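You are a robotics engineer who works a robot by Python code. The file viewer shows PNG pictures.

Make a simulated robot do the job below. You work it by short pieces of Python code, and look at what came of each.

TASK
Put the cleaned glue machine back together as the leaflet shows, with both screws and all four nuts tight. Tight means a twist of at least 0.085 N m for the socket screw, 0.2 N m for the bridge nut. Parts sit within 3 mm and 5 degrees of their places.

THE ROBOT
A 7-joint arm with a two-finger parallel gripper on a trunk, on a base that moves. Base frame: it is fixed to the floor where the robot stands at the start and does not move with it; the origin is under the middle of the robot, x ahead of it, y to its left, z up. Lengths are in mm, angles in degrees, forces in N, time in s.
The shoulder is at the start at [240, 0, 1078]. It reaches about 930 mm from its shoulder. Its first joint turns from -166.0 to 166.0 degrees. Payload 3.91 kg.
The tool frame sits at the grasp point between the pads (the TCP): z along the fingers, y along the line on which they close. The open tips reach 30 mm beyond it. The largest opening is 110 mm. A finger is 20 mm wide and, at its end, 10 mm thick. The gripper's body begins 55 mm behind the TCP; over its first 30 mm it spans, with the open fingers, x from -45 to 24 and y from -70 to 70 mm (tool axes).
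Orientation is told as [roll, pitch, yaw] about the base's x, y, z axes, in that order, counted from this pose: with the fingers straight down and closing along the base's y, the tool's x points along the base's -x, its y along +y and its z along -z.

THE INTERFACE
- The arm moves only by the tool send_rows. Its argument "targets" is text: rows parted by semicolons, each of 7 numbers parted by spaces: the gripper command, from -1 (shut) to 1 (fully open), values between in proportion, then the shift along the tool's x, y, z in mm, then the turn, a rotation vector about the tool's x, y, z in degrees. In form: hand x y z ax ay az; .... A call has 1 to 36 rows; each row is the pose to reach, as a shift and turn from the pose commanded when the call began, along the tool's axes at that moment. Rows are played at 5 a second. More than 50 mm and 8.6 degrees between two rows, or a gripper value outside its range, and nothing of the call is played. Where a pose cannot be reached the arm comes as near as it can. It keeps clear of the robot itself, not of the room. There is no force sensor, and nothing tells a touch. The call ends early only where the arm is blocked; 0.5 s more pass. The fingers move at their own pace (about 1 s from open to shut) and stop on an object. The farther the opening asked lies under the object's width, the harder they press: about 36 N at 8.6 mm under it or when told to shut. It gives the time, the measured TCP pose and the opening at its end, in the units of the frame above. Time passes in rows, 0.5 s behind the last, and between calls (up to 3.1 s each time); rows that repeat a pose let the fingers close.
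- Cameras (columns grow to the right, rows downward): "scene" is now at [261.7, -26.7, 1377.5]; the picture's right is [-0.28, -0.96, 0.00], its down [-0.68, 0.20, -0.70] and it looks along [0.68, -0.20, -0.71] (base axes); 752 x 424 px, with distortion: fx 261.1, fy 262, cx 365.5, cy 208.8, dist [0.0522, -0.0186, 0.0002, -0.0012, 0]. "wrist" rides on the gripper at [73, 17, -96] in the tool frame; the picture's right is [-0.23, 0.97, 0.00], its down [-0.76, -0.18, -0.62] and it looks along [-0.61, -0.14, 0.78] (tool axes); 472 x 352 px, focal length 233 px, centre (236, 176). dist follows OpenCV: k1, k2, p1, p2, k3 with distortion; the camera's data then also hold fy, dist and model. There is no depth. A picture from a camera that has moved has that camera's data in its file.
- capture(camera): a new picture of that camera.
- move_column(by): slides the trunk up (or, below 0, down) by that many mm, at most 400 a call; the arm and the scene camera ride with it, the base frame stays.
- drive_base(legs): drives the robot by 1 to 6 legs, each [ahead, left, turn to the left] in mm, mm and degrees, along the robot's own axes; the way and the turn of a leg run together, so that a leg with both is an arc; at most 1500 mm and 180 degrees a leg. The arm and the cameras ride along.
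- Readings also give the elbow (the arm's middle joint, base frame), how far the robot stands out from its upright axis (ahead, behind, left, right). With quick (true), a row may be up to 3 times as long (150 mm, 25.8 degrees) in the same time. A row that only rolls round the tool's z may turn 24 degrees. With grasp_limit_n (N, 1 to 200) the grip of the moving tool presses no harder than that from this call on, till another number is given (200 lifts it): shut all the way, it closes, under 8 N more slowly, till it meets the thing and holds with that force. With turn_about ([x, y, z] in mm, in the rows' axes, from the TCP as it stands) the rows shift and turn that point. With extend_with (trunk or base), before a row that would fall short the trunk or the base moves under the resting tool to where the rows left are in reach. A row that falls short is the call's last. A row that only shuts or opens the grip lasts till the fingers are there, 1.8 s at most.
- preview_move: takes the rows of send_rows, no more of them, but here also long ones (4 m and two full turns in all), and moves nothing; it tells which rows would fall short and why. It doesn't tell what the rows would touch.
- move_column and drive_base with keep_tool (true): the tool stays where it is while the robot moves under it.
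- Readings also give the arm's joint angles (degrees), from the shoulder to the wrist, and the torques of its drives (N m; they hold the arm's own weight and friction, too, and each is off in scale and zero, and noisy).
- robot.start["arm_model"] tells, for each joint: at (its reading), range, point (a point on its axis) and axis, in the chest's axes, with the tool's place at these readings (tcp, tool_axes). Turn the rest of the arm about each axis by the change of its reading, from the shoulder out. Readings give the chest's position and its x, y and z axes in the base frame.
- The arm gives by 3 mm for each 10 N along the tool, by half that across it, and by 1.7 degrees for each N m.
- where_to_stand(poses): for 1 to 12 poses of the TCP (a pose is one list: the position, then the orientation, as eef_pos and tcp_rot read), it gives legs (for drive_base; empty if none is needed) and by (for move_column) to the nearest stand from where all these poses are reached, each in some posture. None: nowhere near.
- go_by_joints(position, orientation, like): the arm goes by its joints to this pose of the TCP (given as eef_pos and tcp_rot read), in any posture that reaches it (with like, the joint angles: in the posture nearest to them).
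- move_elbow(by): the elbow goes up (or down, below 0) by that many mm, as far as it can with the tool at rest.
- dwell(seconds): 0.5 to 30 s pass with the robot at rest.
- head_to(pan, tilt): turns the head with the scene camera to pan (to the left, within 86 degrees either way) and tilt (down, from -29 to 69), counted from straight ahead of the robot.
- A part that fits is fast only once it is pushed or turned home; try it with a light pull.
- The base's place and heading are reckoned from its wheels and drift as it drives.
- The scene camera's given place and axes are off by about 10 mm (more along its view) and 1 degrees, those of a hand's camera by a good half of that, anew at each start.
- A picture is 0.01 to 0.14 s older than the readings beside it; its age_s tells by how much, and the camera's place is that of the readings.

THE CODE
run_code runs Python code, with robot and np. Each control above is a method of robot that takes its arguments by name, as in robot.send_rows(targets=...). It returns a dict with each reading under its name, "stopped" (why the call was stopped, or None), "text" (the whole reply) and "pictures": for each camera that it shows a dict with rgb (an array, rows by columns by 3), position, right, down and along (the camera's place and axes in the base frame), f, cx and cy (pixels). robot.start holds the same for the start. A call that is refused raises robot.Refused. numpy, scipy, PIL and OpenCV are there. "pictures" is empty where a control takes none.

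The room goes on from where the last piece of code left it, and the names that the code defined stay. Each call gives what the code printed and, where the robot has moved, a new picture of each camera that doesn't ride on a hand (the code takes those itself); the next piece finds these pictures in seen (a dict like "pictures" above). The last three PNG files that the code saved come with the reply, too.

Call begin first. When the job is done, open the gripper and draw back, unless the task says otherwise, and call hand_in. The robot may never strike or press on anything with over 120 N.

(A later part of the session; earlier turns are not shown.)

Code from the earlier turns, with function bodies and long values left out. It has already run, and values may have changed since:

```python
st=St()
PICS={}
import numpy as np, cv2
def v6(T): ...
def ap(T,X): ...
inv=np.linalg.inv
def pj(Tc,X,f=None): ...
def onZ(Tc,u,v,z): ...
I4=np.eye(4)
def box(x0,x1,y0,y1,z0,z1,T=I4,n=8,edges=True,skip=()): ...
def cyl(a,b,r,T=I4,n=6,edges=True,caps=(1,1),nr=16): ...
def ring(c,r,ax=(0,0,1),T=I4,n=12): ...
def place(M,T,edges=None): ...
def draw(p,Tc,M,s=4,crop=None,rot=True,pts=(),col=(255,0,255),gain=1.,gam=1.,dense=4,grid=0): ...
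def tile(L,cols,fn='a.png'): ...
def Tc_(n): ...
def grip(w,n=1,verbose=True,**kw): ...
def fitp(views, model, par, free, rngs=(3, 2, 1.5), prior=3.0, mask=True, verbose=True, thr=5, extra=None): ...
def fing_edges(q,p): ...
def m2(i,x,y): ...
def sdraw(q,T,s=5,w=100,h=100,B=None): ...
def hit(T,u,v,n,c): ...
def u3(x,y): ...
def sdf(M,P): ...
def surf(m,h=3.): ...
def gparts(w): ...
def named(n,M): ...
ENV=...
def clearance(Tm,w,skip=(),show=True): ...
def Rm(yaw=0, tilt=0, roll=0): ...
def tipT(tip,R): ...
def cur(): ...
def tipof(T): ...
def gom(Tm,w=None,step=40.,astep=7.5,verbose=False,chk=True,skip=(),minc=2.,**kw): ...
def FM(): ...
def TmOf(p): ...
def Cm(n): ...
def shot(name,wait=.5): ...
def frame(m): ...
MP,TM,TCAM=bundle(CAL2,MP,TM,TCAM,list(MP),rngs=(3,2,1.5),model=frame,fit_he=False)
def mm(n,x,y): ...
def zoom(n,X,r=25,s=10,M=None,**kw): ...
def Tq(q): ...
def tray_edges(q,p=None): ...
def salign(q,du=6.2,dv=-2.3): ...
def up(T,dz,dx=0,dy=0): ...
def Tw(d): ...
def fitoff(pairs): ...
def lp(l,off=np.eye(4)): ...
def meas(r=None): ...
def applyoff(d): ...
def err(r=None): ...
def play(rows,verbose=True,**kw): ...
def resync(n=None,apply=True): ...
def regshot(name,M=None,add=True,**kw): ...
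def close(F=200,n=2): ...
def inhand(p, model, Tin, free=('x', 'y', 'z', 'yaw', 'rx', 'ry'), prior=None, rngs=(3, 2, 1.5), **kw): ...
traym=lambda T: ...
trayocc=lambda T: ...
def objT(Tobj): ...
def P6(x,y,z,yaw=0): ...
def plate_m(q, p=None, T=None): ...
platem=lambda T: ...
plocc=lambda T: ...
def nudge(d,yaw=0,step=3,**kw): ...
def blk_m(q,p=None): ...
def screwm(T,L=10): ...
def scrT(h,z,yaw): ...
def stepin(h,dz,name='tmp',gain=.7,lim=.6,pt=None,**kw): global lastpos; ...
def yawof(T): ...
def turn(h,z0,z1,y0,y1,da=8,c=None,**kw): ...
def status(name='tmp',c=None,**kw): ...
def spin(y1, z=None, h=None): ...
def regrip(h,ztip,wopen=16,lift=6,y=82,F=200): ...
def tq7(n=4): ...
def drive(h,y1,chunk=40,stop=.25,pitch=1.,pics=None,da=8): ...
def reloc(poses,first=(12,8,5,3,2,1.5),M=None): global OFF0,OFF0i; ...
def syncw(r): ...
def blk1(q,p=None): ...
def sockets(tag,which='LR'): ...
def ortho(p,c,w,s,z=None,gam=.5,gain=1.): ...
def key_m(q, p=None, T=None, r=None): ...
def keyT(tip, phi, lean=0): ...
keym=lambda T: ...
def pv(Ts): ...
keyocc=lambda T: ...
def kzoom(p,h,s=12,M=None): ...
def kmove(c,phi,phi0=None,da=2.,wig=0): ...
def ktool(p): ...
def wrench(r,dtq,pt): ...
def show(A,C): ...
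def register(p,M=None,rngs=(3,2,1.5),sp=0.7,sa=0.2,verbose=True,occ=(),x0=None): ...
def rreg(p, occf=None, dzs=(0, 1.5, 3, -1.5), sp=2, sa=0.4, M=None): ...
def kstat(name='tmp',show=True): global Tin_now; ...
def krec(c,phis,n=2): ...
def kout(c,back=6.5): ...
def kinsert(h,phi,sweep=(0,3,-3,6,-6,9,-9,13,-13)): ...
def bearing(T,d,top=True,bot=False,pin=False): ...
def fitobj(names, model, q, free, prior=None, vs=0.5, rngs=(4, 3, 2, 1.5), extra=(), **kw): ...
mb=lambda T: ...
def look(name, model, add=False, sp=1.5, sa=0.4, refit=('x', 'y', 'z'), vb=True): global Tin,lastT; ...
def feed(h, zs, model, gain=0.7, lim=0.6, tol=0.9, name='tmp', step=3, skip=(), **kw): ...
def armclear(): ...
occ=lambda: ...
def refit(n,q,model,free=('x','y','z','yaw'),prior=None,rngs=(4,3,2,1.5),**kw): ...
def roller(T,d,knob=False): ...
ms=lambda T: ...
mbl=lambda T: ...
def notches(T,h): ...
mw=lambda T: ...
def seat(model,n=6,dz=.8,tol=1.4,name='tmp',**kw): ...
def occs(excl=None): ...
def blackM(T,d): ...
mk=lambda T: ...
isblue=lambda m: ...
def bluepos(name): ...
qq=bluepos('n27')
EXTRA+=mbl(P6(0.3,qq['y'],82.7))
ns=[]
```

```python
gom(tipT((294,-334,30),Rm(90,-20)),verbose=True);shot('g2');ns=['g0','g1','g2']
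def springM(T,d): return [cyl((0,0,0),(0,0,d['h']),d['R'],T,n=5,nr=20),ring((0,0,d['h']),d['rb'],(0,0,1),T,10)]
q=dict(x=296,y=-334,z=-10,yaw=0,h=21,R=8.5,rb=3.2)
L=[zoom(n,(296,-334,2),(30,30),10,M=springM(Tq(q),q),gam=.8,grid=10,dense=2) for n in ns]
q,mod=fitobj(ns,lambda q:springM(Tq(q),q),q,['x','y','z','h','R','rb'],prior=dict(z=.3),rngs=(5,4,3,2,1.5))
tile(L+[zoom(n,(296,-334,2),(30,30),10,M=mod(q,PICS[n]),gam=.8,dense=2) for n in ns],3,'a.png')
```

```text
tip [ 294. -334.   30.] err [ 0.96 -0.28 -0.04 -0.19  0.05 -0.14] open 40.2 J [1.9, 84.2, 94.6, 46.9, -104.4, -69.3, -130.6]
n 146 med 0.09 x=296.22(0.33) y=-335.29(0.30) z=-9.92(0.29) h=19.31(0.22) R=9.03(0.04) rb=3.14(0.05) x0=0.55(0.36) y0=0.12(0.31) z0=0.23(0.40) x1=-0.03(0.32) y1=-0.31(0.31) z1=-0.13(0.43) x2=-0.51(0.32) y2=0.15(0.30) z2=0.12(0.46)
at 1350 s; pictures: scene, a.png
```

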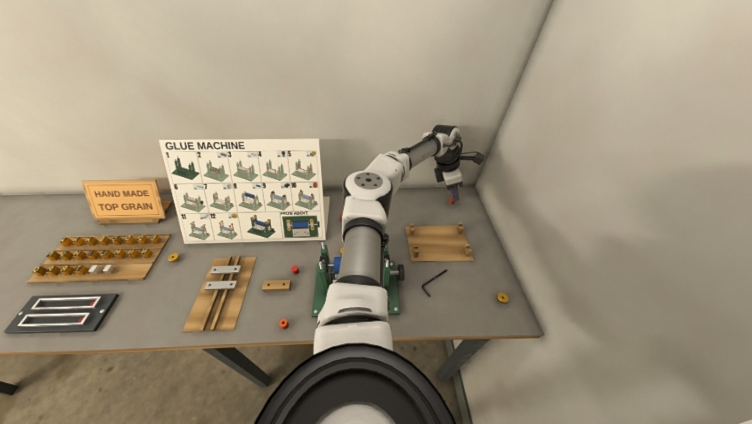

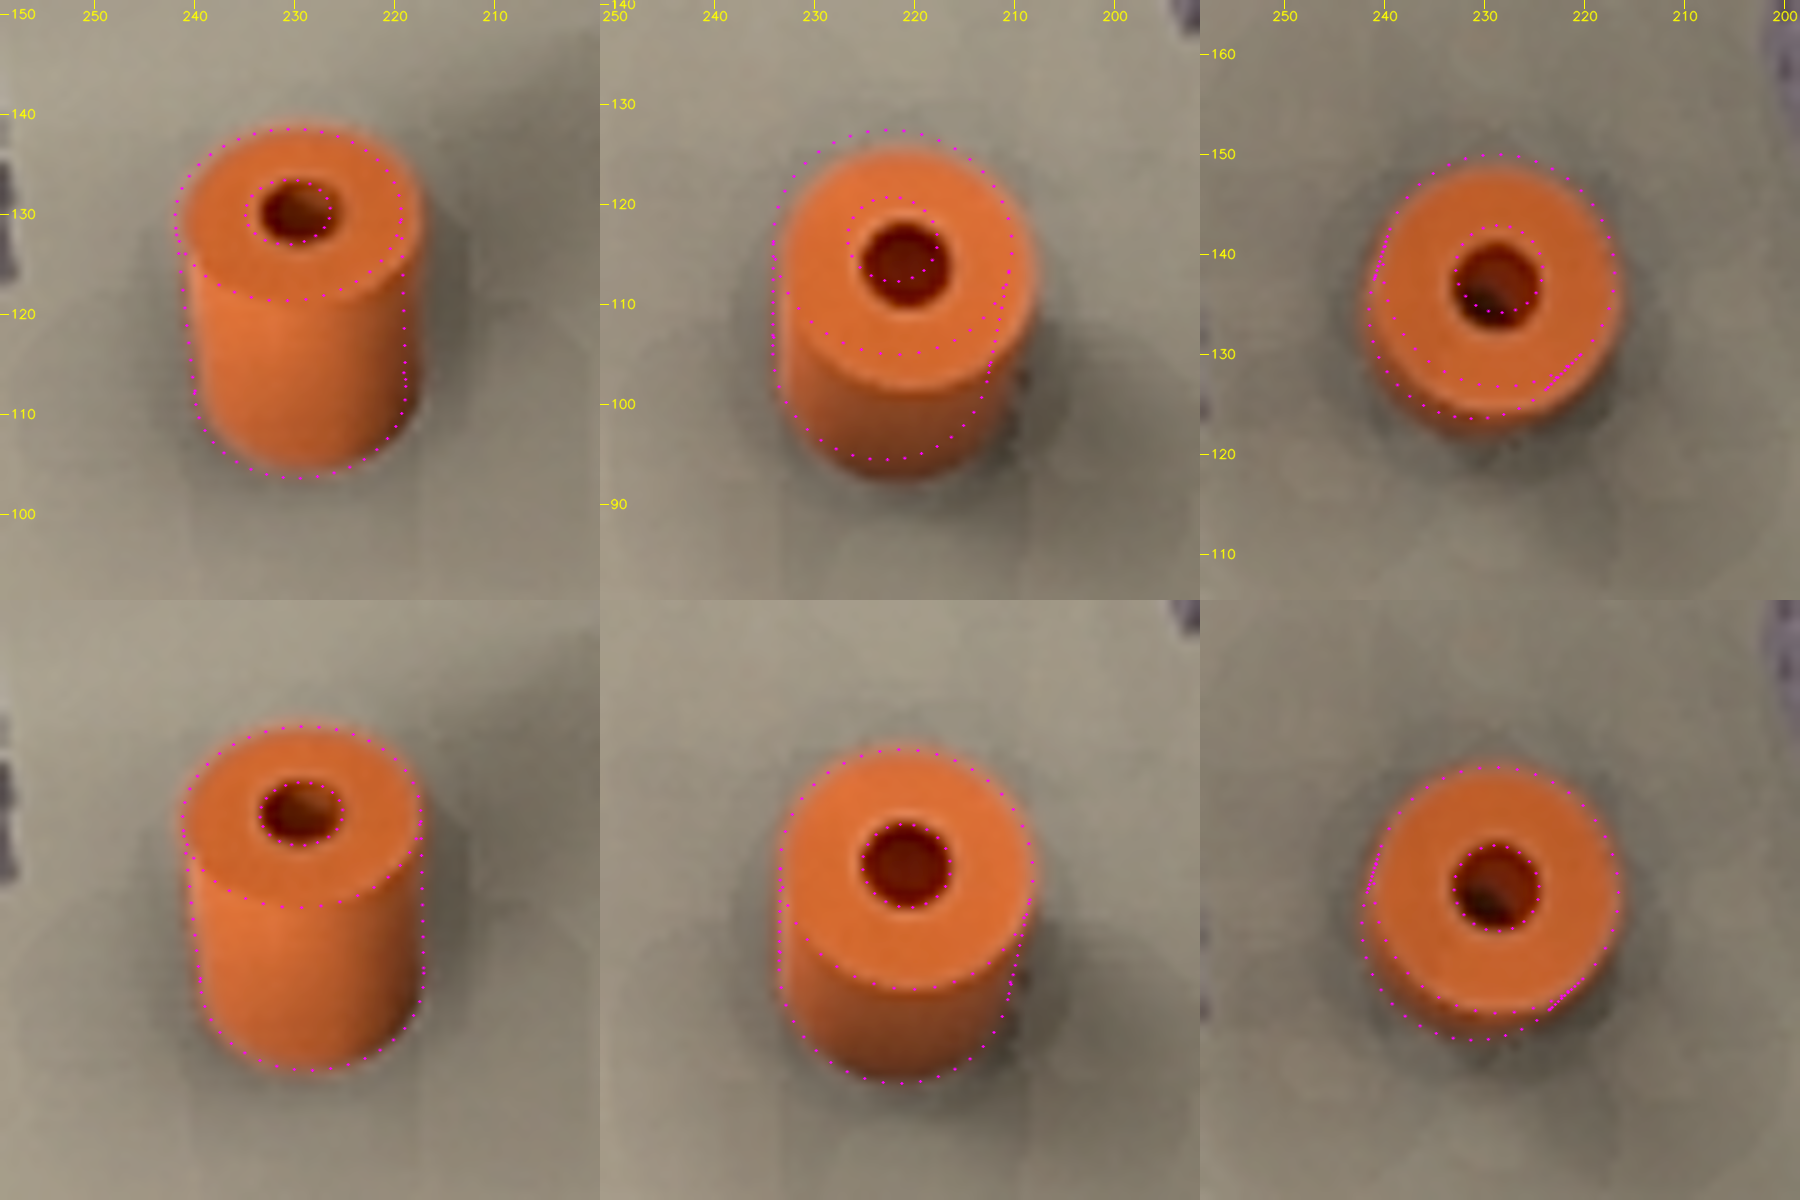

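```python
DSP=dict(h=19.5,R=9.0,rb=3.15);msp=lambda T:springM(T,DSP)
TG=tipT((-1.5,0,10),Rm(0,-20));q=dict(x=q['x'],y=q['y'],z=-10,yaw=90);del ENV['orange2']
def pickround(q,model,TG,w,name,F=200,hov=20,zoff=-.3,c=10,**kw):
    Tb=Tq(q);gom(up(Tb@TG,hov),w=w);shot(name+'a');q=refit(name+'a',q,model,free='xyz',rngs=(4,3,2,1.5),**kw)
    Tb=P6(q['x'],q['y'],q['z']+zoff,q['yaw']);gom(up(Tb@TG,6),step=8);gom(Tb@TG,step=3);shot(name+'b');q2=refit(name+'b',q,model,free='xyz',rngs=(3,2,1.5),prior=dict(z=.5),**kw)
    if max(abs(q2['x']-q['x']),abs(q2['y']-q['y']))>.9:
        assert max(abs(q2['x']-q['x']),abs(q2['y']-q['y']))<3
        Tb=P6(q2['x'],q2['y'],Tb[2,3],q['yaw']);gom(Tb@TG,step=2);shot(name+'b');q2=refit(name+'b',q2,model,free='xyz',rngs=(3,2,1.5),prior=dict(z=.5),**kw)
    a0=zoom(name+'b',Tb[:3,3]+[0,0,c],(45,40),7,M=model(Tq(q2)),dense=2,gam=.8)
    T0=cur();close(F);gom(up(cur(),6),step=3);gom(up(cur(),40),step=15);p=shot(name+'c')
    Ti=inhand(p,model,inv(T0)@Tq(q2),free='xyz',prior=dict(x=1,y=1,z=.3),**kw);print('in hand',v6(TG@Ti),st.last['opening'])
    u,v=pj(TCAM,ap(Ti,[0,0,c]));return Ti,[a0,draw(p,TCAM,model(Ti),7,(u-45,v-40,u+45,v+40),dense=2,gam=.8)]
Tin,L=pickround(q,msp,TG,34,'g3',F=18)
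assert st.last['opening']>15
gom([objT(P6(240,-290,170,70)),objT(P6(60,-110,180,10)),objT(P6(0,-75,165,0))],verbose=True);armclear()
gom(objT(P6(0,-75,118,0)),step=12);p=look('g4',msp,refit=('x','y','z'))
tile(L+[zoom('g4',lastT[:3,3]+[0,0,10],(45,40),7,M=FM()+msp(lastT),gam=.7,dense=2)],3,'a.png')
```

```text
n 48 med 0.08 x=295.85(0.07) y=-335.68(0.07) z=-9.96(0.28)
n 49 med 0.11 x=296.00(0.08) y=-335.36(0.09) z=-9.52(0.40)
closed 15.7 err [ 0.88 -1.03 -0.9   0.01  0.24  0.29]
n 32 med 0.19 x=0.11(0.07) y=0.13(0.10) z=-0.10(0.28)
in hand [ 0.42 -0.02  0.63 -0.    0.   -0.  ] 15.7
 tip [ -1.92 -74.98 174.37] err [-0.81 -1.5  -1.78 -0.09 -0.24 -0.07] open 15.7 J [-46.1, 96.1, 84.2, 118.2, -116.9, -99.5, -69.8]
elbow [-89.53 243.98 373.12] forearm axis to stud 241.0
obj [  0.36 -76.05 117.73  -0.1   -0.08   0.14] cmd [  0. -75. 118.] slip [-0.03 -0.14  0.13 -0.    0.    0.  ] tq [-0.1, 11.51, -9.88, -0.16, -0.66, -0.21]
at 1363 s; pictures: scene, a.png
```

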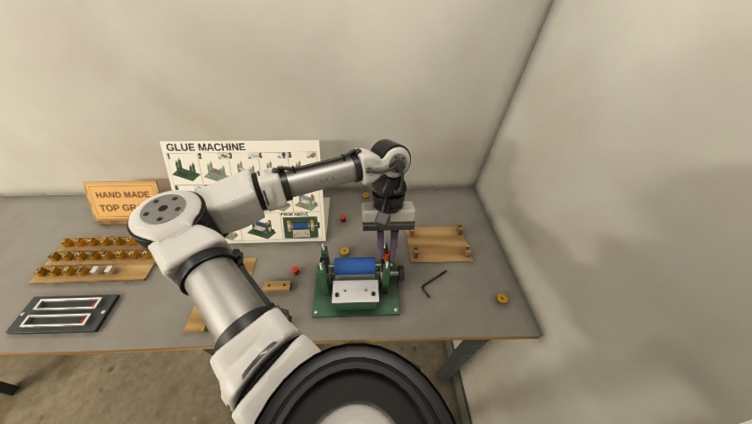

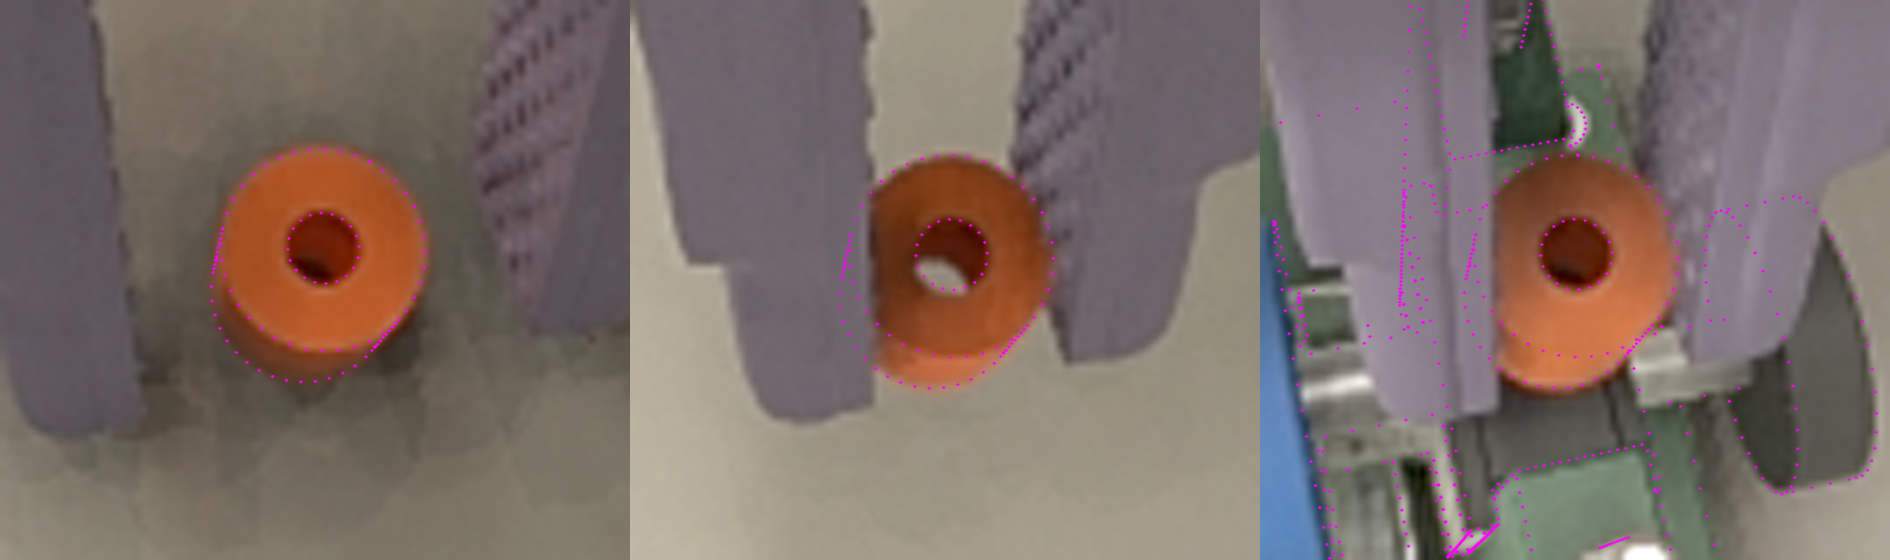

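```python
p=feed((0.1,-75),[113,110.5],msp,name='g5',gain=.7,tol=1.4)
p=feed((0.1,-75),[108,106,104,102,100.5],msp,name='g5',gain=.3,tol=1.2)
if lastT[2,3]<101.5: p=seat(msp,name='g5',tol=1.1)
tile([zoom('g5',lastT[:3,3]+[0,0,10],(45,40),8,gam=.7),zoom('g5',lastT[:3,3]+[0,0,10],(45,40),8,M=FM()+msp(lastT),gam=.7,dense=2)],2,'a.png')
```

```text
obj [  0.36 -75.02 113.04  -0.13  -0.03   0.12] cmd [ -0.18 -74.4  113.27] slip [-0.03 -0.14  0.11 -0.    0.    0.  ] tq [-0.32, 11.34, -9.58, 0.21, -0.64, -0.18]
obj [  0.32 -74.98 110.78  -0.13  -0.07   0.13] cmd [ -0.36 -74.39 110.75] slip [-0.01 -0.14  0.1  -0.    0.    0.  ] tq [-0.46, 11.28, -9.51, 0.0, -0.64, -0.19]
obj [  0.37 -74.93 108.61  -0.15  -0.08   0.13] cmd [ -0.42 -74.39 107.97] slip [-0.01 -0.13  0.09 -0.    0.    0.  ] tq [-0.46, 11.45, -9.79, -0.32, -0.63, -0.18]
obj [  0.43 -75.02 106.45  -0.09  -0.05   0.15] cmd [ -0.51 -74.41 105.97] slip [ 0.01 -0.15  0.12 -0.    0.    0.  ] tq [-0.79, 11.27, -9.79, 0.14, -0.61, -0.2]
obj [ -0.06 -75.07 103.94  -0.08  -0.07   0.12] cmd [ -0.61 -74.41 103.97] slip [ 0.   -0.19  0.11 -0.    0.    0.  ] tq [-0.68, 11.37, -9.4, -0.14, -0.64, -0.24]
obj [ -0.13 -74.99 101.81  -0.08  -0.05   0.12] cmd [ -0.56 -74.39 102.  ] slip [-0.02 -0.11  0.1  -0.    0.    0.  ] tq [-0.24, 11.4, -9.81, 0.18, -0.64, -0.21]
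obj [ -0.08 -74.98 100.8   -0.08  -0.02   0.11] cmd [ -0.49 -74.39 100.59] slip [ 0.01 -0.11  0.11 -0.    0.    0.  ] tq [-0.48, 11.18, -9.7, 0.18, -0.65, -0.24]
obj [ -0.1  -74.95  99.85  -0.08  -0.04   0.11] cmd [ -0.49 -74.39  99.79] slip [ 0.02 -0.1   0.12 -0.    0.    0.  ] tq [-0.61, 11.26, -9.56, 0.06, -0.63, -0.18]
obj [ -0.08 -74.91  99.01  -0.11  -0.     0.13] cmd [ -0.49 -74.39  98.99] slip [ 0.02 -0.1   0.12 -0.    0.    0.  ] tq [-0.5, 11.19, -9.6, 0.06, -0.56, -0.11]
obj [ -0.05 -74.96  98.69  -0.04   0.07   0.11] cmd [ -0.49 -74.39  98.19] slip [ 0.02 -0.1   0.12 -0.    0.    0.  ] tq [-0.25, 10.95, -8.65, 0.09, -0.29, -0.02]
obj [ -0.06 -74.96  98.64  -0.05   0.06   0.11] cmd [ -0.49 -74.39  97.39] slip [ 0.02 -0.1   0.12 -0.    0.    0.  ] tq [-0.3, 10.95, -8.67, 0.33, -0.3, -0.08]
at 1374 s; pictures: scene, a.png
```

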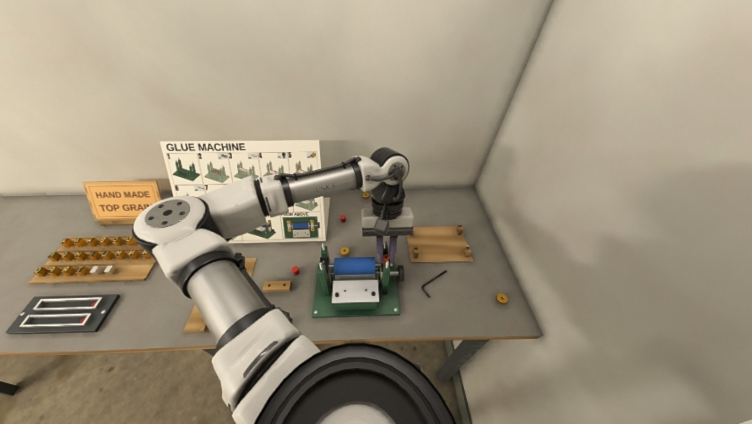

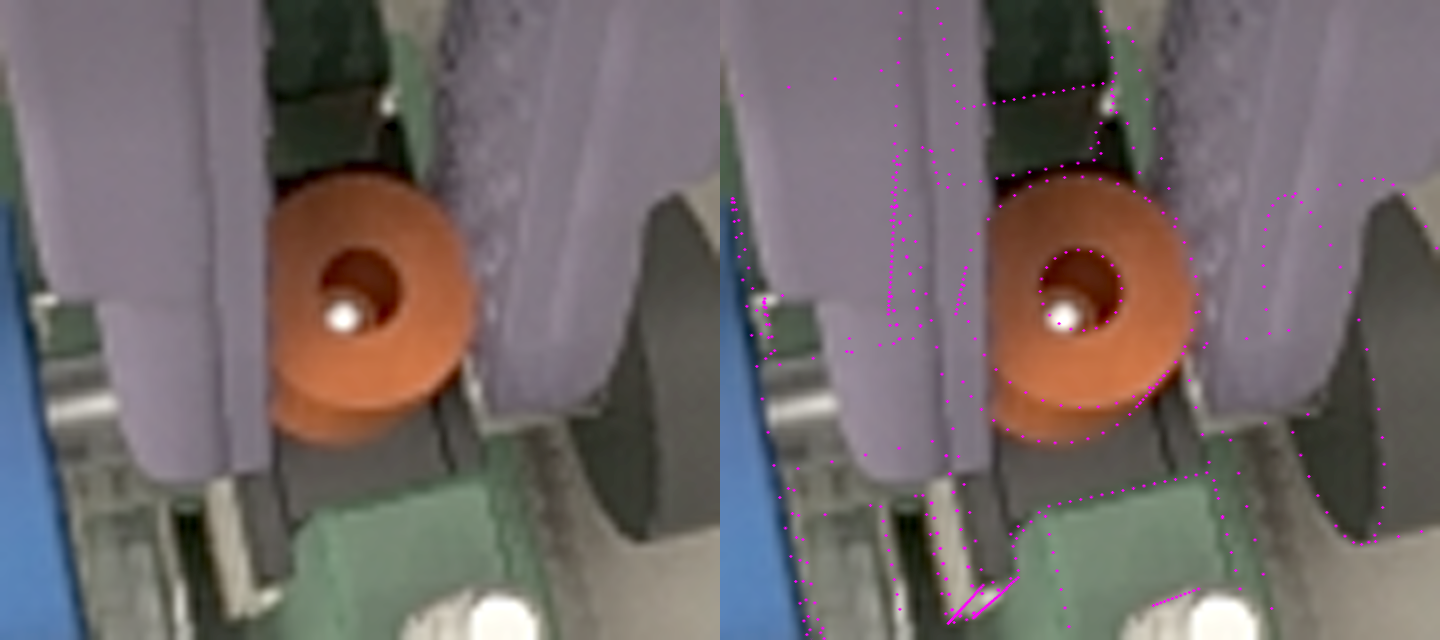

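```python
nudge([0,0,1.3],step=1,minc=.3);grip(25,2,grasp_limit_n=200);gom(up(cur(),22),step=5,minc=.3);gom(up(cur(),55),step=20)
EXTRA+=msp(P6(0,-75,98.9));ENV['springR']=named('springR',msp(P6(0,-75,99)))
p=regshot('g6');a0=zoom('g6',(0,-75,110),(45,40),7,M=FM(),gam=.7,dense=2)
q=dict(x=-104,y=171,z=-10,yaw=0);ENV.pop('orange1');clearance(Tq(q)@TG,34)
print(pv([tipT((0,100,190),Rm(0,-20)),up(Tq(q)@TG,170),Tq(q)@TG]))
gom([tipT((0,100,190),Rm(0,-20)),up(Tq(q)@TG,170),up(Tq(q)@TG,45)],w=34,verbose=True);armclear();shot('g7')
q=refit('g7',q,msp,free='xyz',rngs=(7,5,4,3,2,1.5))
tile([a0,zoom('g7',Tq(q)[:3,3]+[0,0,10],(45,40),7,M=msp(Tq(q)),gam=.7,dense=2)],2,'a.png')
```

```text
open 25.2 err [ 1.98  0.87 -0.51]
reg n 752 med 0.24 dtip [ 0.26 -0.58 -1.23] drot [-0.06 -0.05  0.13] sd [0.11 0.12 0.11]
clear [(6.6, 'fL', 'table'), (6.6, 'fR', 'table'), (29.1, 'body', 'frame'), (45.3, 'j6', 'stud')]
every row is in reach
 tip [-105.5  171.    45. ] err [ 0.04 -2.5  -2.83 -0.09 -0.04 -0.07] open 33.7 J [-87.9, 94.0, 105.4, 128.9, -95.3, -91.8, -35.4]
elbow [-323.52  348.2   360.65] forearm axis to stud 153.0
n 46 med 0.10 x=-103.72(0.08) y=173.32(0.07) z=-9.96(0.29)
at 1382 s; pictures: scene, a.png
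```

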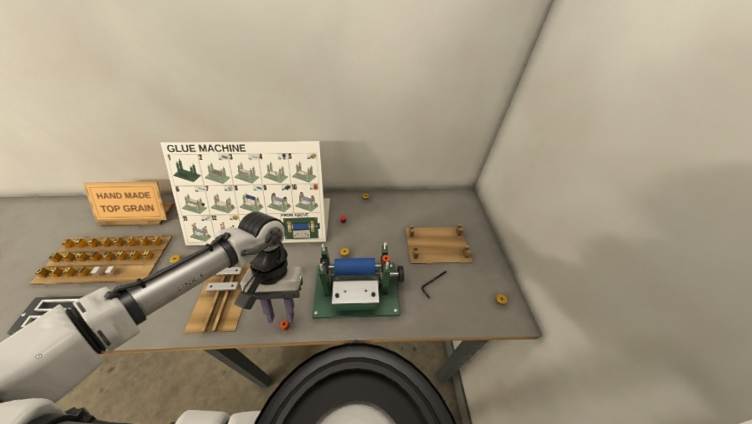

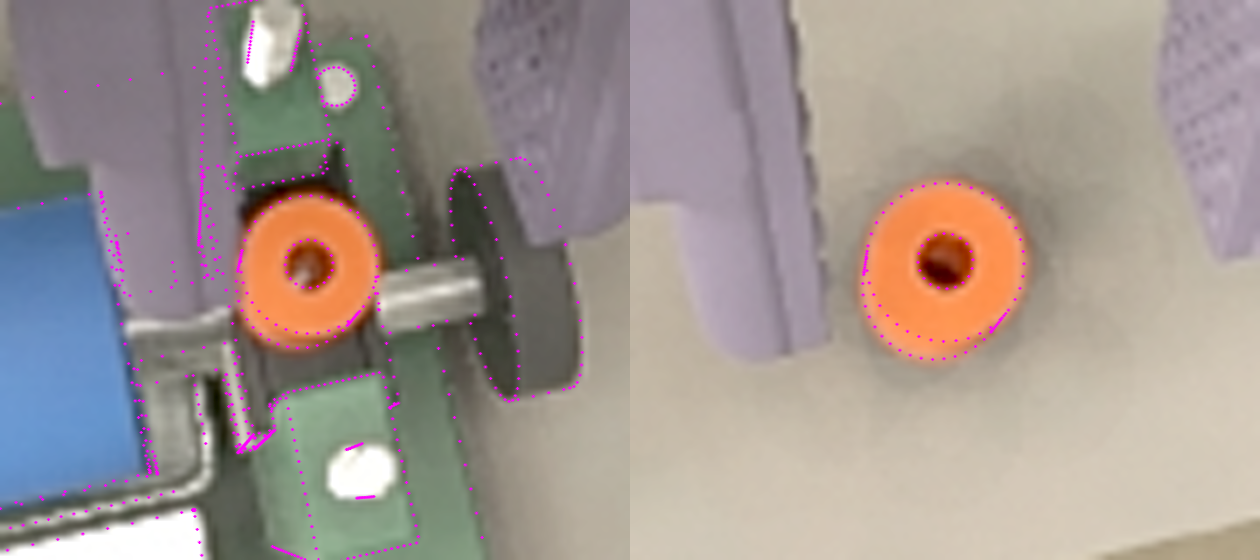

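```python
resync(25,apply=False)
Tin,L=pickround(q,msp,TG,34,'g8',F=18)
assert st.last['opening']>15
gom([objT(P6(-100,170,170,0)),objT(P6(0,75,170,0))],verbose=True);armclear()
gom(objT(P6(0,75,118,0)),step=12);p=look('g9',msp,refit=('x','y','z'),add=True)
p=feed((0.1,75.2),[113,110.5],msp,name='g10',gain=.7,tol=1.4,lim=1)
tile(L+[zoom('g10',lastT[:3,3]+[0,0,10],(45,40),7,M=FM()+msp(lastT),gam=.7,dense=2)],3,'a.png')
```

```text
offset [-0.04 -0.96 -1.17 -0.14 -0.01  0.14] 25
n 48 med 0.13 x=-103.76(0.07) y=172.37(0.07) z=-10.02(0.28)
n 47 med 0.13 x=-104.15(0.08) y=172.29(0.08) z=-10.36(0.39)
closed 16.6 err [-1.06  0.21 -1.13  0.   -0.14  0.1 ]
WARN tip [-105.26  172.37    5.68] err [-0.14 -2.82 -0.83  0.   -0.14  0.1 ] open 16.6 J [-86.7, 90.8, 110.8, 126.7, -89.8, -89.2, -35.2]
n 29 med 0.17 x=0.07(0.07) y=0.17(0.09) z=-0.13(0.28)
in hand [-0.31  0.09 -0.17  0.   -0.   -0.  ] 16.6
 tip [ -1.19  74.91 180.17] err [-0.65 -1.99 -0.9  -0.09 -0.14  0.13] open 16.6 J [-66.1, 103.7, 90.0, 117.3, -116.6, -97.7, -46.2]
elbow [-197.15  310.93  430.69] forearm axis to leaflet 244.0
obj [  0.53  74.14 116.97   0.02   0.1    0.16] cmd [ -0.  75. 118.] slip [ 0.09 -0.06 -0.01  0.    0.   -0.  ] tq [-0.52, 11.43, -9.49, -0.73, -0.53, -0.42]
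obj [  0.49  74.16 112.38   0.03   0.11   0.16] cmd [ -0.3   75.74 114.03] slip [ 0.1  -0.05 -0.02  0.    0.   -0.  ] tq [-0.68, 11.63, -9.09, -0.45, -0.49, -0.39]
obj [  0.24  75.41 110.28   0.05   0.12   0.17] cmd [ -0.58  76.47 111.84] slip [ 0.09 -0.07  0.03  0.    0.   -0.  ] tq [-0.42, 11.57, -9.53, -0.54, -0.51, -0.39]
at 1396 s; pictures: scene, a.png
```

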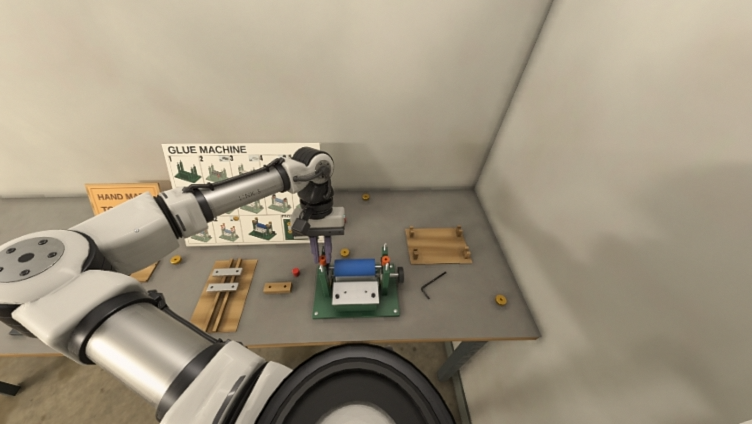

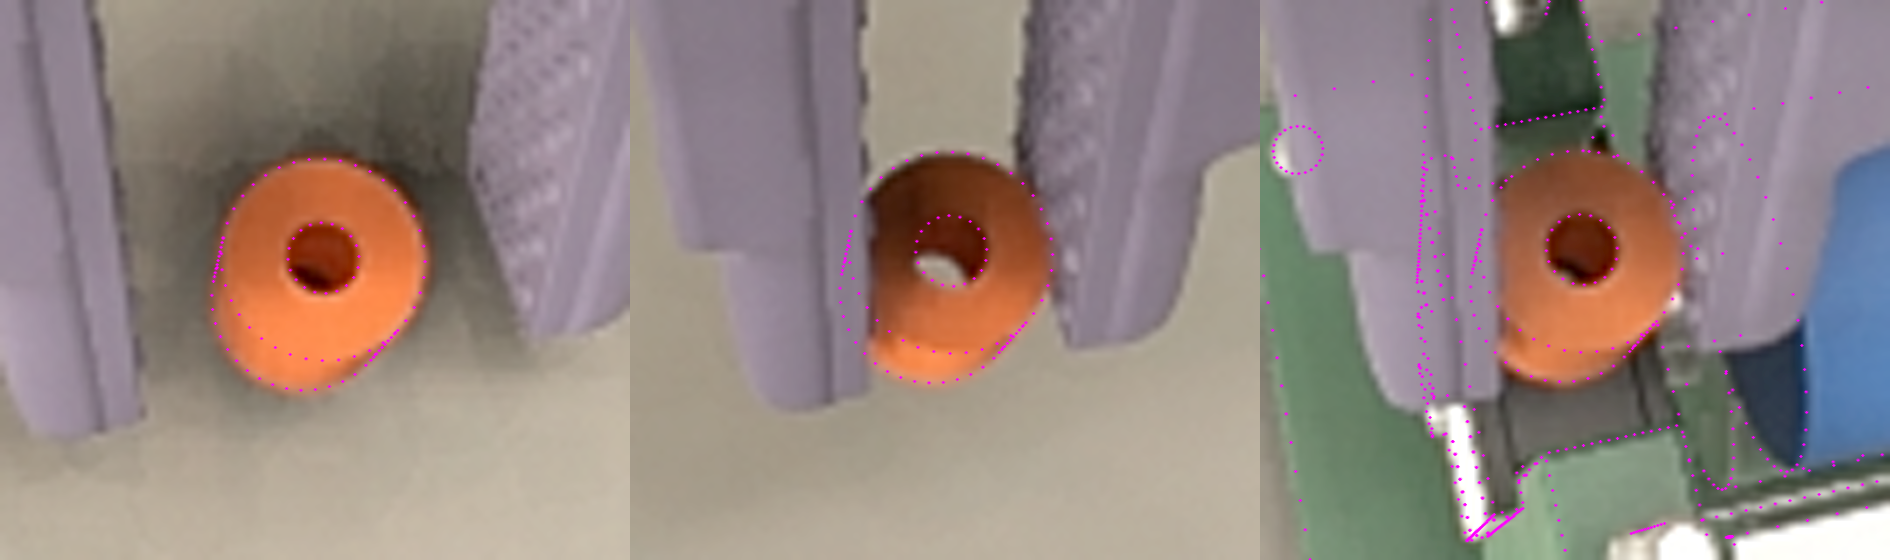

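```python
p=feed((0.1,75.2),[108,106,104,102,100.3],msp,name='g11',gain=.3,tol=1.3)
if lastT[2,3]<101.5: p=seat(msp,name='g11',tol=.2,n=5)
tile([zoom('g11',lastT[:3,3]+[0,0,10],(45,40),8,gam=.7),zoom('g11',lastT[:3,3]+[0,0,10],(45,40),8,M=FM()+msp(lastT),gam=.7,dense=2)],2,'a.png')
```

```text
obj [  0.18  75.3  108.22   0.04   0.14   0.18] cmd [ -0.62  76.41 109.56] slip [ 0.1  -0.12  0.06  0.    0.   -0.  ] tq [-0.8, 10.71, -9.49, -0.57, -0.47, -0.41]
obj [  0.21  75.28 106.18   0.05   0.13   0.18] cmd [ -0.65  76.38 107.45] slip [ 0.09 -0.12  0.06  0.    0.   -0.  ] tq [-0.37, 11.56, -9.3, -0.46, -0.53, -0.37]
obj [  0.23  75.26 104.09   0.01   0.13   0.19] cmd [ -0.68  76.36 105.36] slip [ 0.1  -0.14  0.06  0.    0.   -0.  ] tq [-0.53, 11.59, -9.28, -0.19, -0.53, -0.43]
obj [  0.19  75.23 102.09   0.05   0.13   0.19] cmd [ -0.72  76.34 103.32] slip [ 0.09 -0.13  0.04  0.    0.   -0.  ] tq [-0.54, 11.81, -9.4, -0.71, -0.48, -0.38]
obj [ -0.45  75.33 100.95   0.04   0.06   0.2 ] cmd [ -0.74  76.33 101.57] slip [ 0.09 -0.09  0.08  0.    0.   -0.  ] tq [-0.62, 11.33, -8.82, -0.27, -0.71, -0.67]
obj [-0.41 75.33 99.96  0.04  0.13  0.2 ] cmd [ -0.74  76.33 100.77] slip [ 0.1  -0.09  0.1   0.    0.   -0.  ] tq [-0.62, 11.34, -9.3, -0.42, -0.59, -0.5]
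obj [-0.4  75.34 98.91  0.04  0.15  0.2 ] cmd [-0.74 76.33 99.97] slip [ 0.09 -0.08  0.09  0.    0.   -0.  ] tq [-0.48, 11.4, -9.29, -0.47, -0.58, -0.41]
obj [-0.42 75.34 98.83  0.03  0.18  0.2 ] cmd [-0.74 76.33 99.17] slip [ 0.08 -0.07  0.11  0.    0.   -0.  ] tq [-0.65, 10.89, -8.54, -0.6, -0.31, -0.13]
obj [-0.37 75.3  98.8   0.04  0.22  0.19] cmd [-0.74 76.33 98.37] slip [ 0.09 -0.08  0.09  0.    0.   -0.  ] tq [-0.35, 10.19, -7.61, -0.3, -0.06, 0.12]
at 1405 s; pictures: scene, a.png
```

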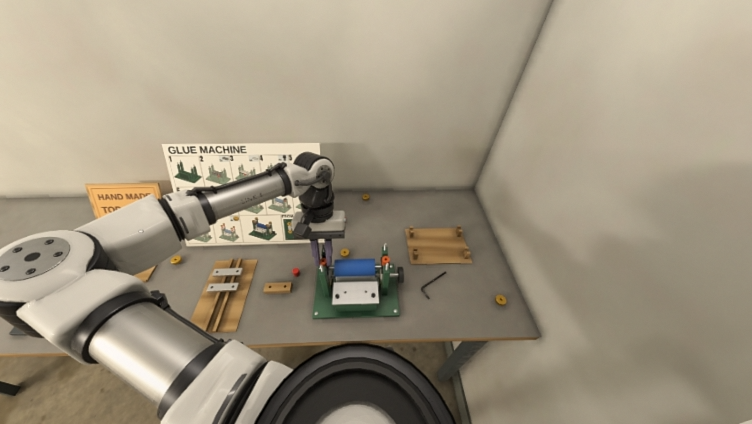

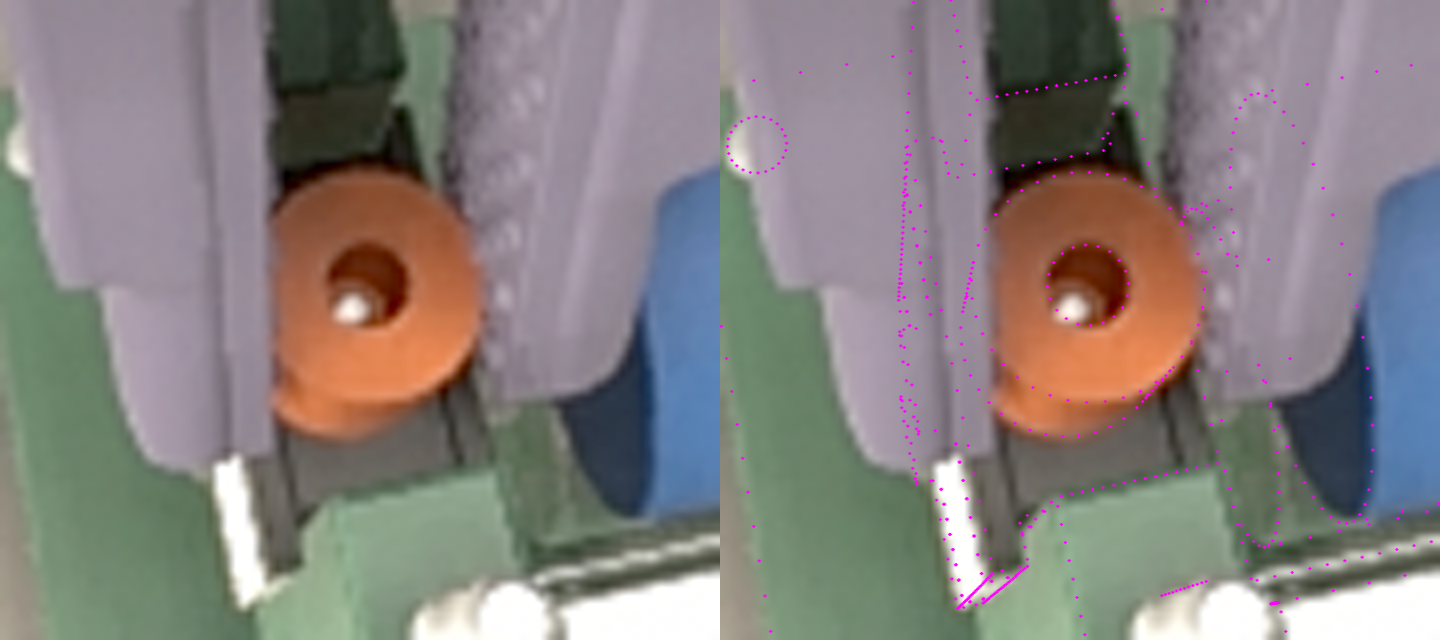

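```python
nudge([0,0,1.3],step=1,minc=.3);grip(25,2,grasp_limit_n=200);gom(up(cur(),22),step=5,minc=.3);gom(up(cur(),55),step=20)
EXTRA+=msp(P6(-.2,75.2,98.9));ENV['springL']=named('springL',msp(P6(0,75,99)))
grip(44,1,False)
reloc([tipT((0,75,170),Rm(0,-20)),tipT((10,0,165),Rm(0,0)),tipT((0,-75,160),Rm(0,-10)),tipT((0,0,170),Rm(60,0)),tipT((0,30,165),Rm(-60,0))],first=(4,3,2,1.5))
a0=draw(PICS['rl1'],Cm('rl1'),FM(),2,gam=.8,dense=2)
gom([tipT((0,200,180),Rm(0)),tipT((10,354,100),Rm(0))]);ns=[]
for i,(tip,R) in enumerate([((15,354,45),Rm(0,0)),((20,354,40),Rm(90,0)),((22,340,40),Rm(90,-20))]):
    gom(tipT(tip,R));shot('j%d'%i);ns.append('j%d'%i)
tile([a0]+[draw(PICS[n],Cm(n),None,2,gam=1,grid=20) for n in ns],2,'a.png')
```

```text
open 24.6 err [0.83 2.02 1.3 ]
WARN tip [ -1.93  76.24 131.84] err [-0.28 -0.27 -2.6   0.   -0.24  0.1 ] open 24.6 J [-65.6, 99.7, 95.2, 118.0, -110.7, -94.7, -46.3]
reg n 870 med 0.23 dtip [ 0.32 -1.04 -1.73] drot [-0.01  0.12  0.18] sd [0.1  0.09 0.13]
first [-0.96 -1.    1.52  0.07  0.12 -0.17]
reg n 622 med 0.26 dtip [ 0.36  0.49 -0.42] drot [-0.12  0.12  0.12] sd [0.08 0.12 0.09]
reg n 807 med 0.32 dtip [-0.07  1.52  1.17] drot [ 0.06 -0.03  0.05] sd [0.1  0.09 0.1 ]
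reg n 603 med 0.23 dtip [ 0.4   0.4  -0.11] drot [ 0.25  0.01 -0.01] sd [0.09 0.1  0.12]
reg n 740 med 0.24 dtip [ 0.04 -0.03 -0.16] drot [-0.08  0.16 -0.  ] sd [0.08 0.07 0.11]
applied [0.16 0.47 0.06 0.   0.05 0.03]
reading off [-0.15 -0.58 -1.71 -0.   -0.01  0.17]
WARN tip [ 10. 354. 100.] err [ 2.95 -0.35  0.96 -0.1  -0.01 -0.26] open 43.6 J [-92.0, 90.7, 92.1, 101.7, -90.4, -87.8, -4.8]
at 1430 s; pictures: scene, a.png
```

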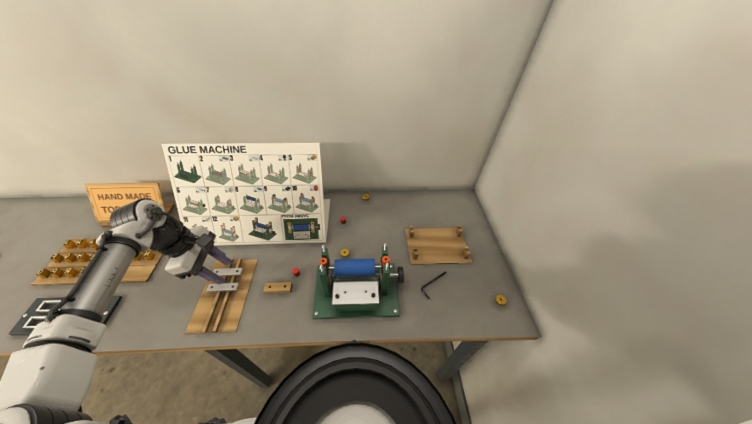

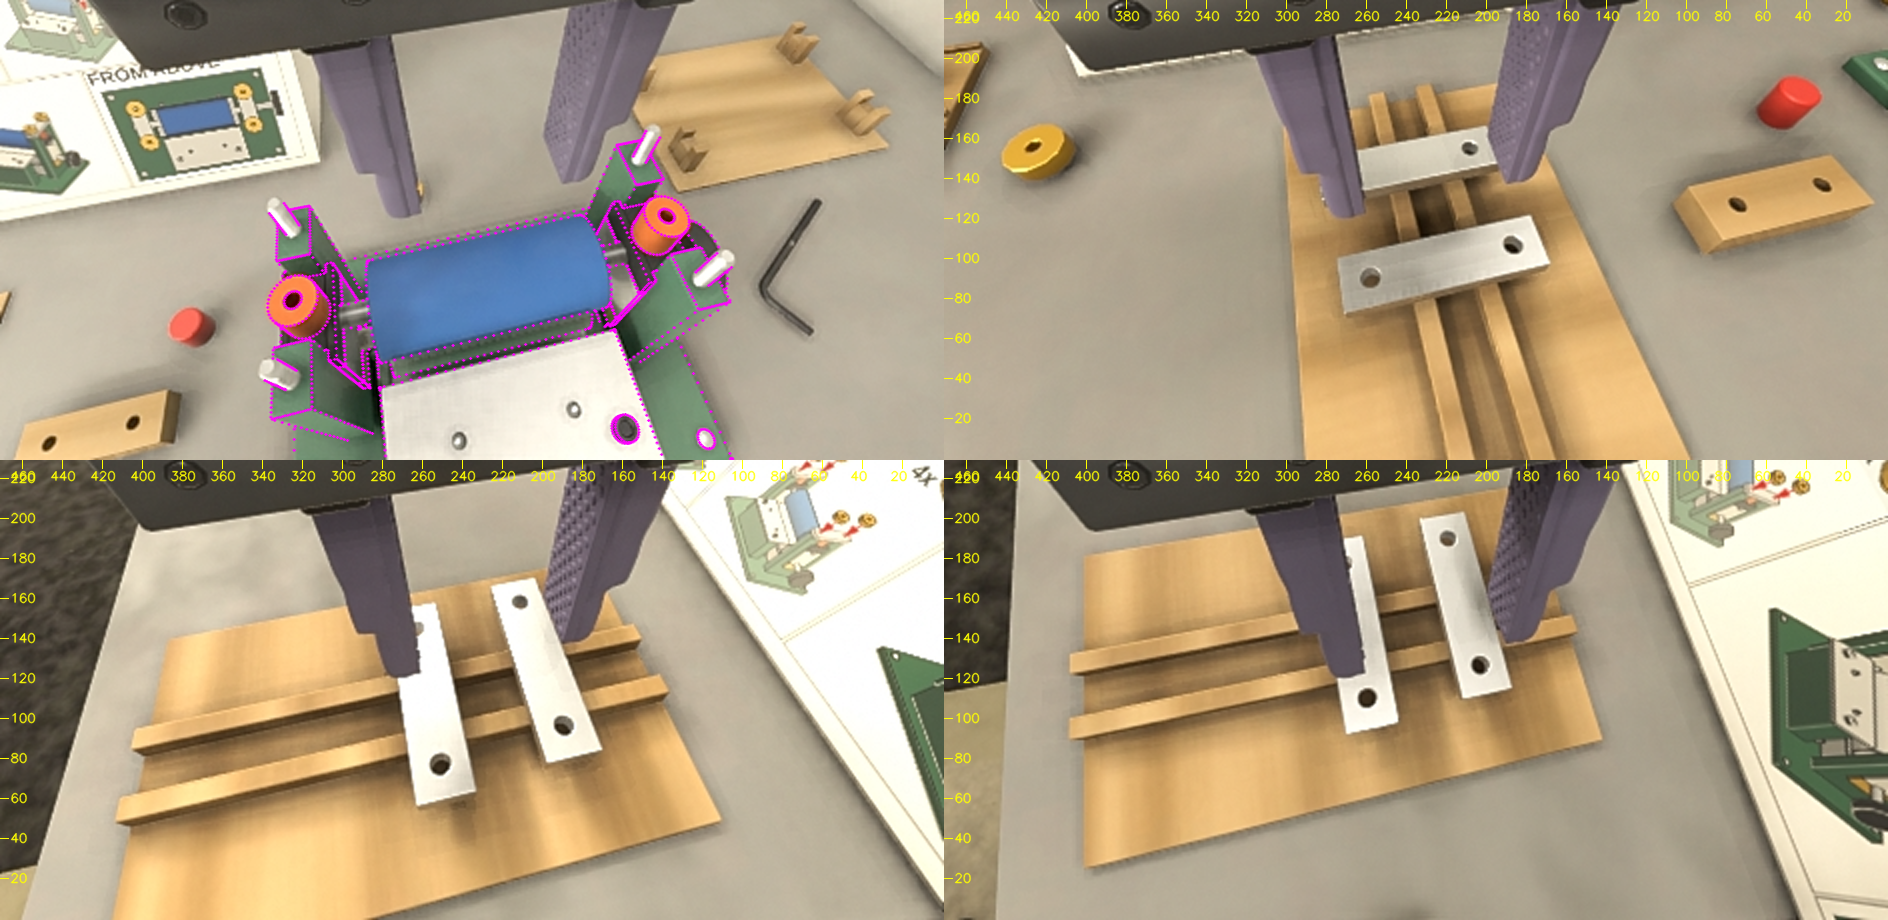

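```python
def bridgeM(T,d): return [box(-d['a'],d['a'],-d['b'],d['b'],0,d['h'],T,n=10)]+[ring((s*d['s'],0,d['h']),d['r'],(0,0,1),T,10) for s in(1,-1)]
def two(q):
    return bridgeM(P6(q['x'],q['y'],q['z'],q['yaw']),q)+bridgeM(P6(q['xb'],q['yb'],q['z'],q['yawb']),q)+[box(-105,105,q['ry']+s*q['ri'],q['ry']+s*q['ro'],-7,q['z'],P6(0,0,0),n=14,skip=('x0','x1','z0')) for s in(1,-1)]
A=[onZ(Cm('j0'),u,v,9.5) for u,v in[(258.5,90),(187,106)]];B=[onZ(Cm('j1'),u,v,9.5) for u,v in[(211,158),(189,96)]];print(A,B)
ya=lambda A:np.degrees(np.arctan2(*(A[0]-A[1])[[1,0]]))
ca,cb=np.mean(A,0),np.mean(B,0)
q=dict(x=ca[0],y=ca[1],yaw=ya(A),xb=cb[0],yb=cb[1],yawb=ya(B),z=2,a=38,b=10,h=7.5,s=27,r=3.5,ry=351,ri=8,ro=14)
q,mod=fitobj(ns,two,q,['x','y','yaw','xb','yb','yawb','z','a','b','h','s','r','ry','ri','ro'],prior=dict(s=.05),rngs=(5,4,3,2,1.5))
tile([zoom(n,(22,354,8),(80,65),4,M=mod(q,PICS[n]),gam=1.2,dense=2) for n in ns],3,'a.png')
```

```text
[array([ -2.3 , 379.49,   9.5 ]), array([ -2.56, 325.74,   9.5 ])] [array([ 42.82, 381.94,   9.5 ]), array([ 42.89, 328.21,   9.5 ])]
n 573 med 0.14 x=-1.91(0.29) y=352.67(0.29) yaw=90.19(0.07) xb=43.10(0.32) yb=355.82(0.29) yawb=89.83(0.08) z=0.77(0.50) a=37.81(0.09) b=9.84(0.03) h=8.07(0.14) s=26.98(0.05) r=3.39(0.03) ry=350.00(0.29) ri=8.15(0.04) ro=15.84(0.06) x0=0.34(0.30) y0=-0.38(0.31) z0=-0.02(0.31) x1=-0.21(0.29) y1=0.23(0.30) z1=-0.10(0.31) x2=-0.11(0.29) y2=0.14(0.29) z2=0.08(0.31)
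at 1430 s; pictures: a.png
```

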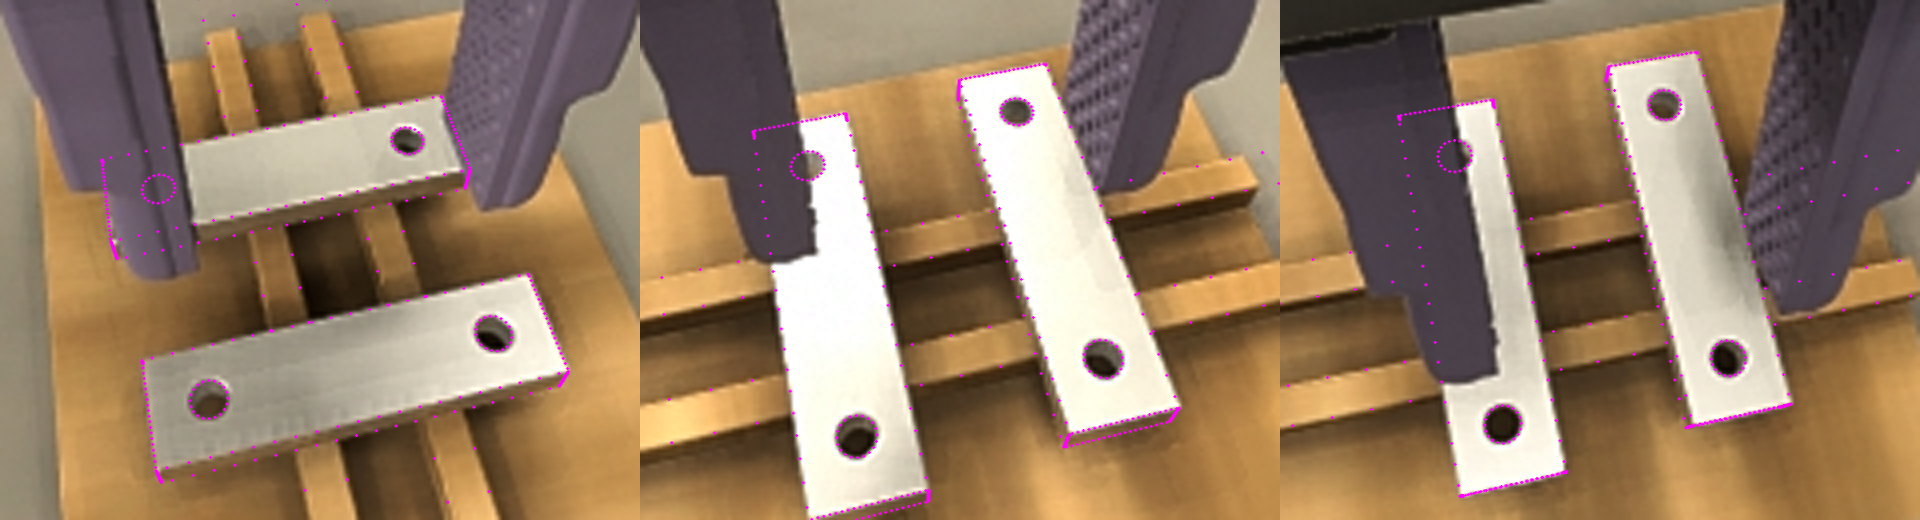

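```python
DBR=dict(a=37.9,b=9.9,h=8.0,s=27,r=3.4);mbr=lambda T:bridgeM(T,DBR)
qbr1=dict(x=q['x'],y=q['y'],z=1.3,yaw=q['yaw']);qbr2=dict(x=q['xb'],y=q['yb'],z=1.3,yaw=q['yawb'])
ENV['rack']=named('rack',[box(-115,115,290,410,-10,-6),box(-110,110,334,342,-10,1.3),box(-110,110,358,366,-10,1.3)])
ENV['br1']=named('br1',mbr(Tq(qbr1)));ENV['br2']=named('br2',mbr(Tq(qbr2)))
gom([tipT((10,345,50),Rm(30,0)),tipT((10,338,32),Rm(0,48))],w=80,verbose=True);shot('j3')
tile([zoom('j3',(0,352,3),(75,45),10,gam=.7)],1,'a.png')
```

```text
tip [ 10. 338.  32.] err [ 1.37  0.43  0.25  0.1  -0.11 -0.44] open 79.7 J [-116.5, 88.5, 113.5, 120.0, -73.7, -22.5, -3.0]
at 1435 s; pictures: scene, a.png
```

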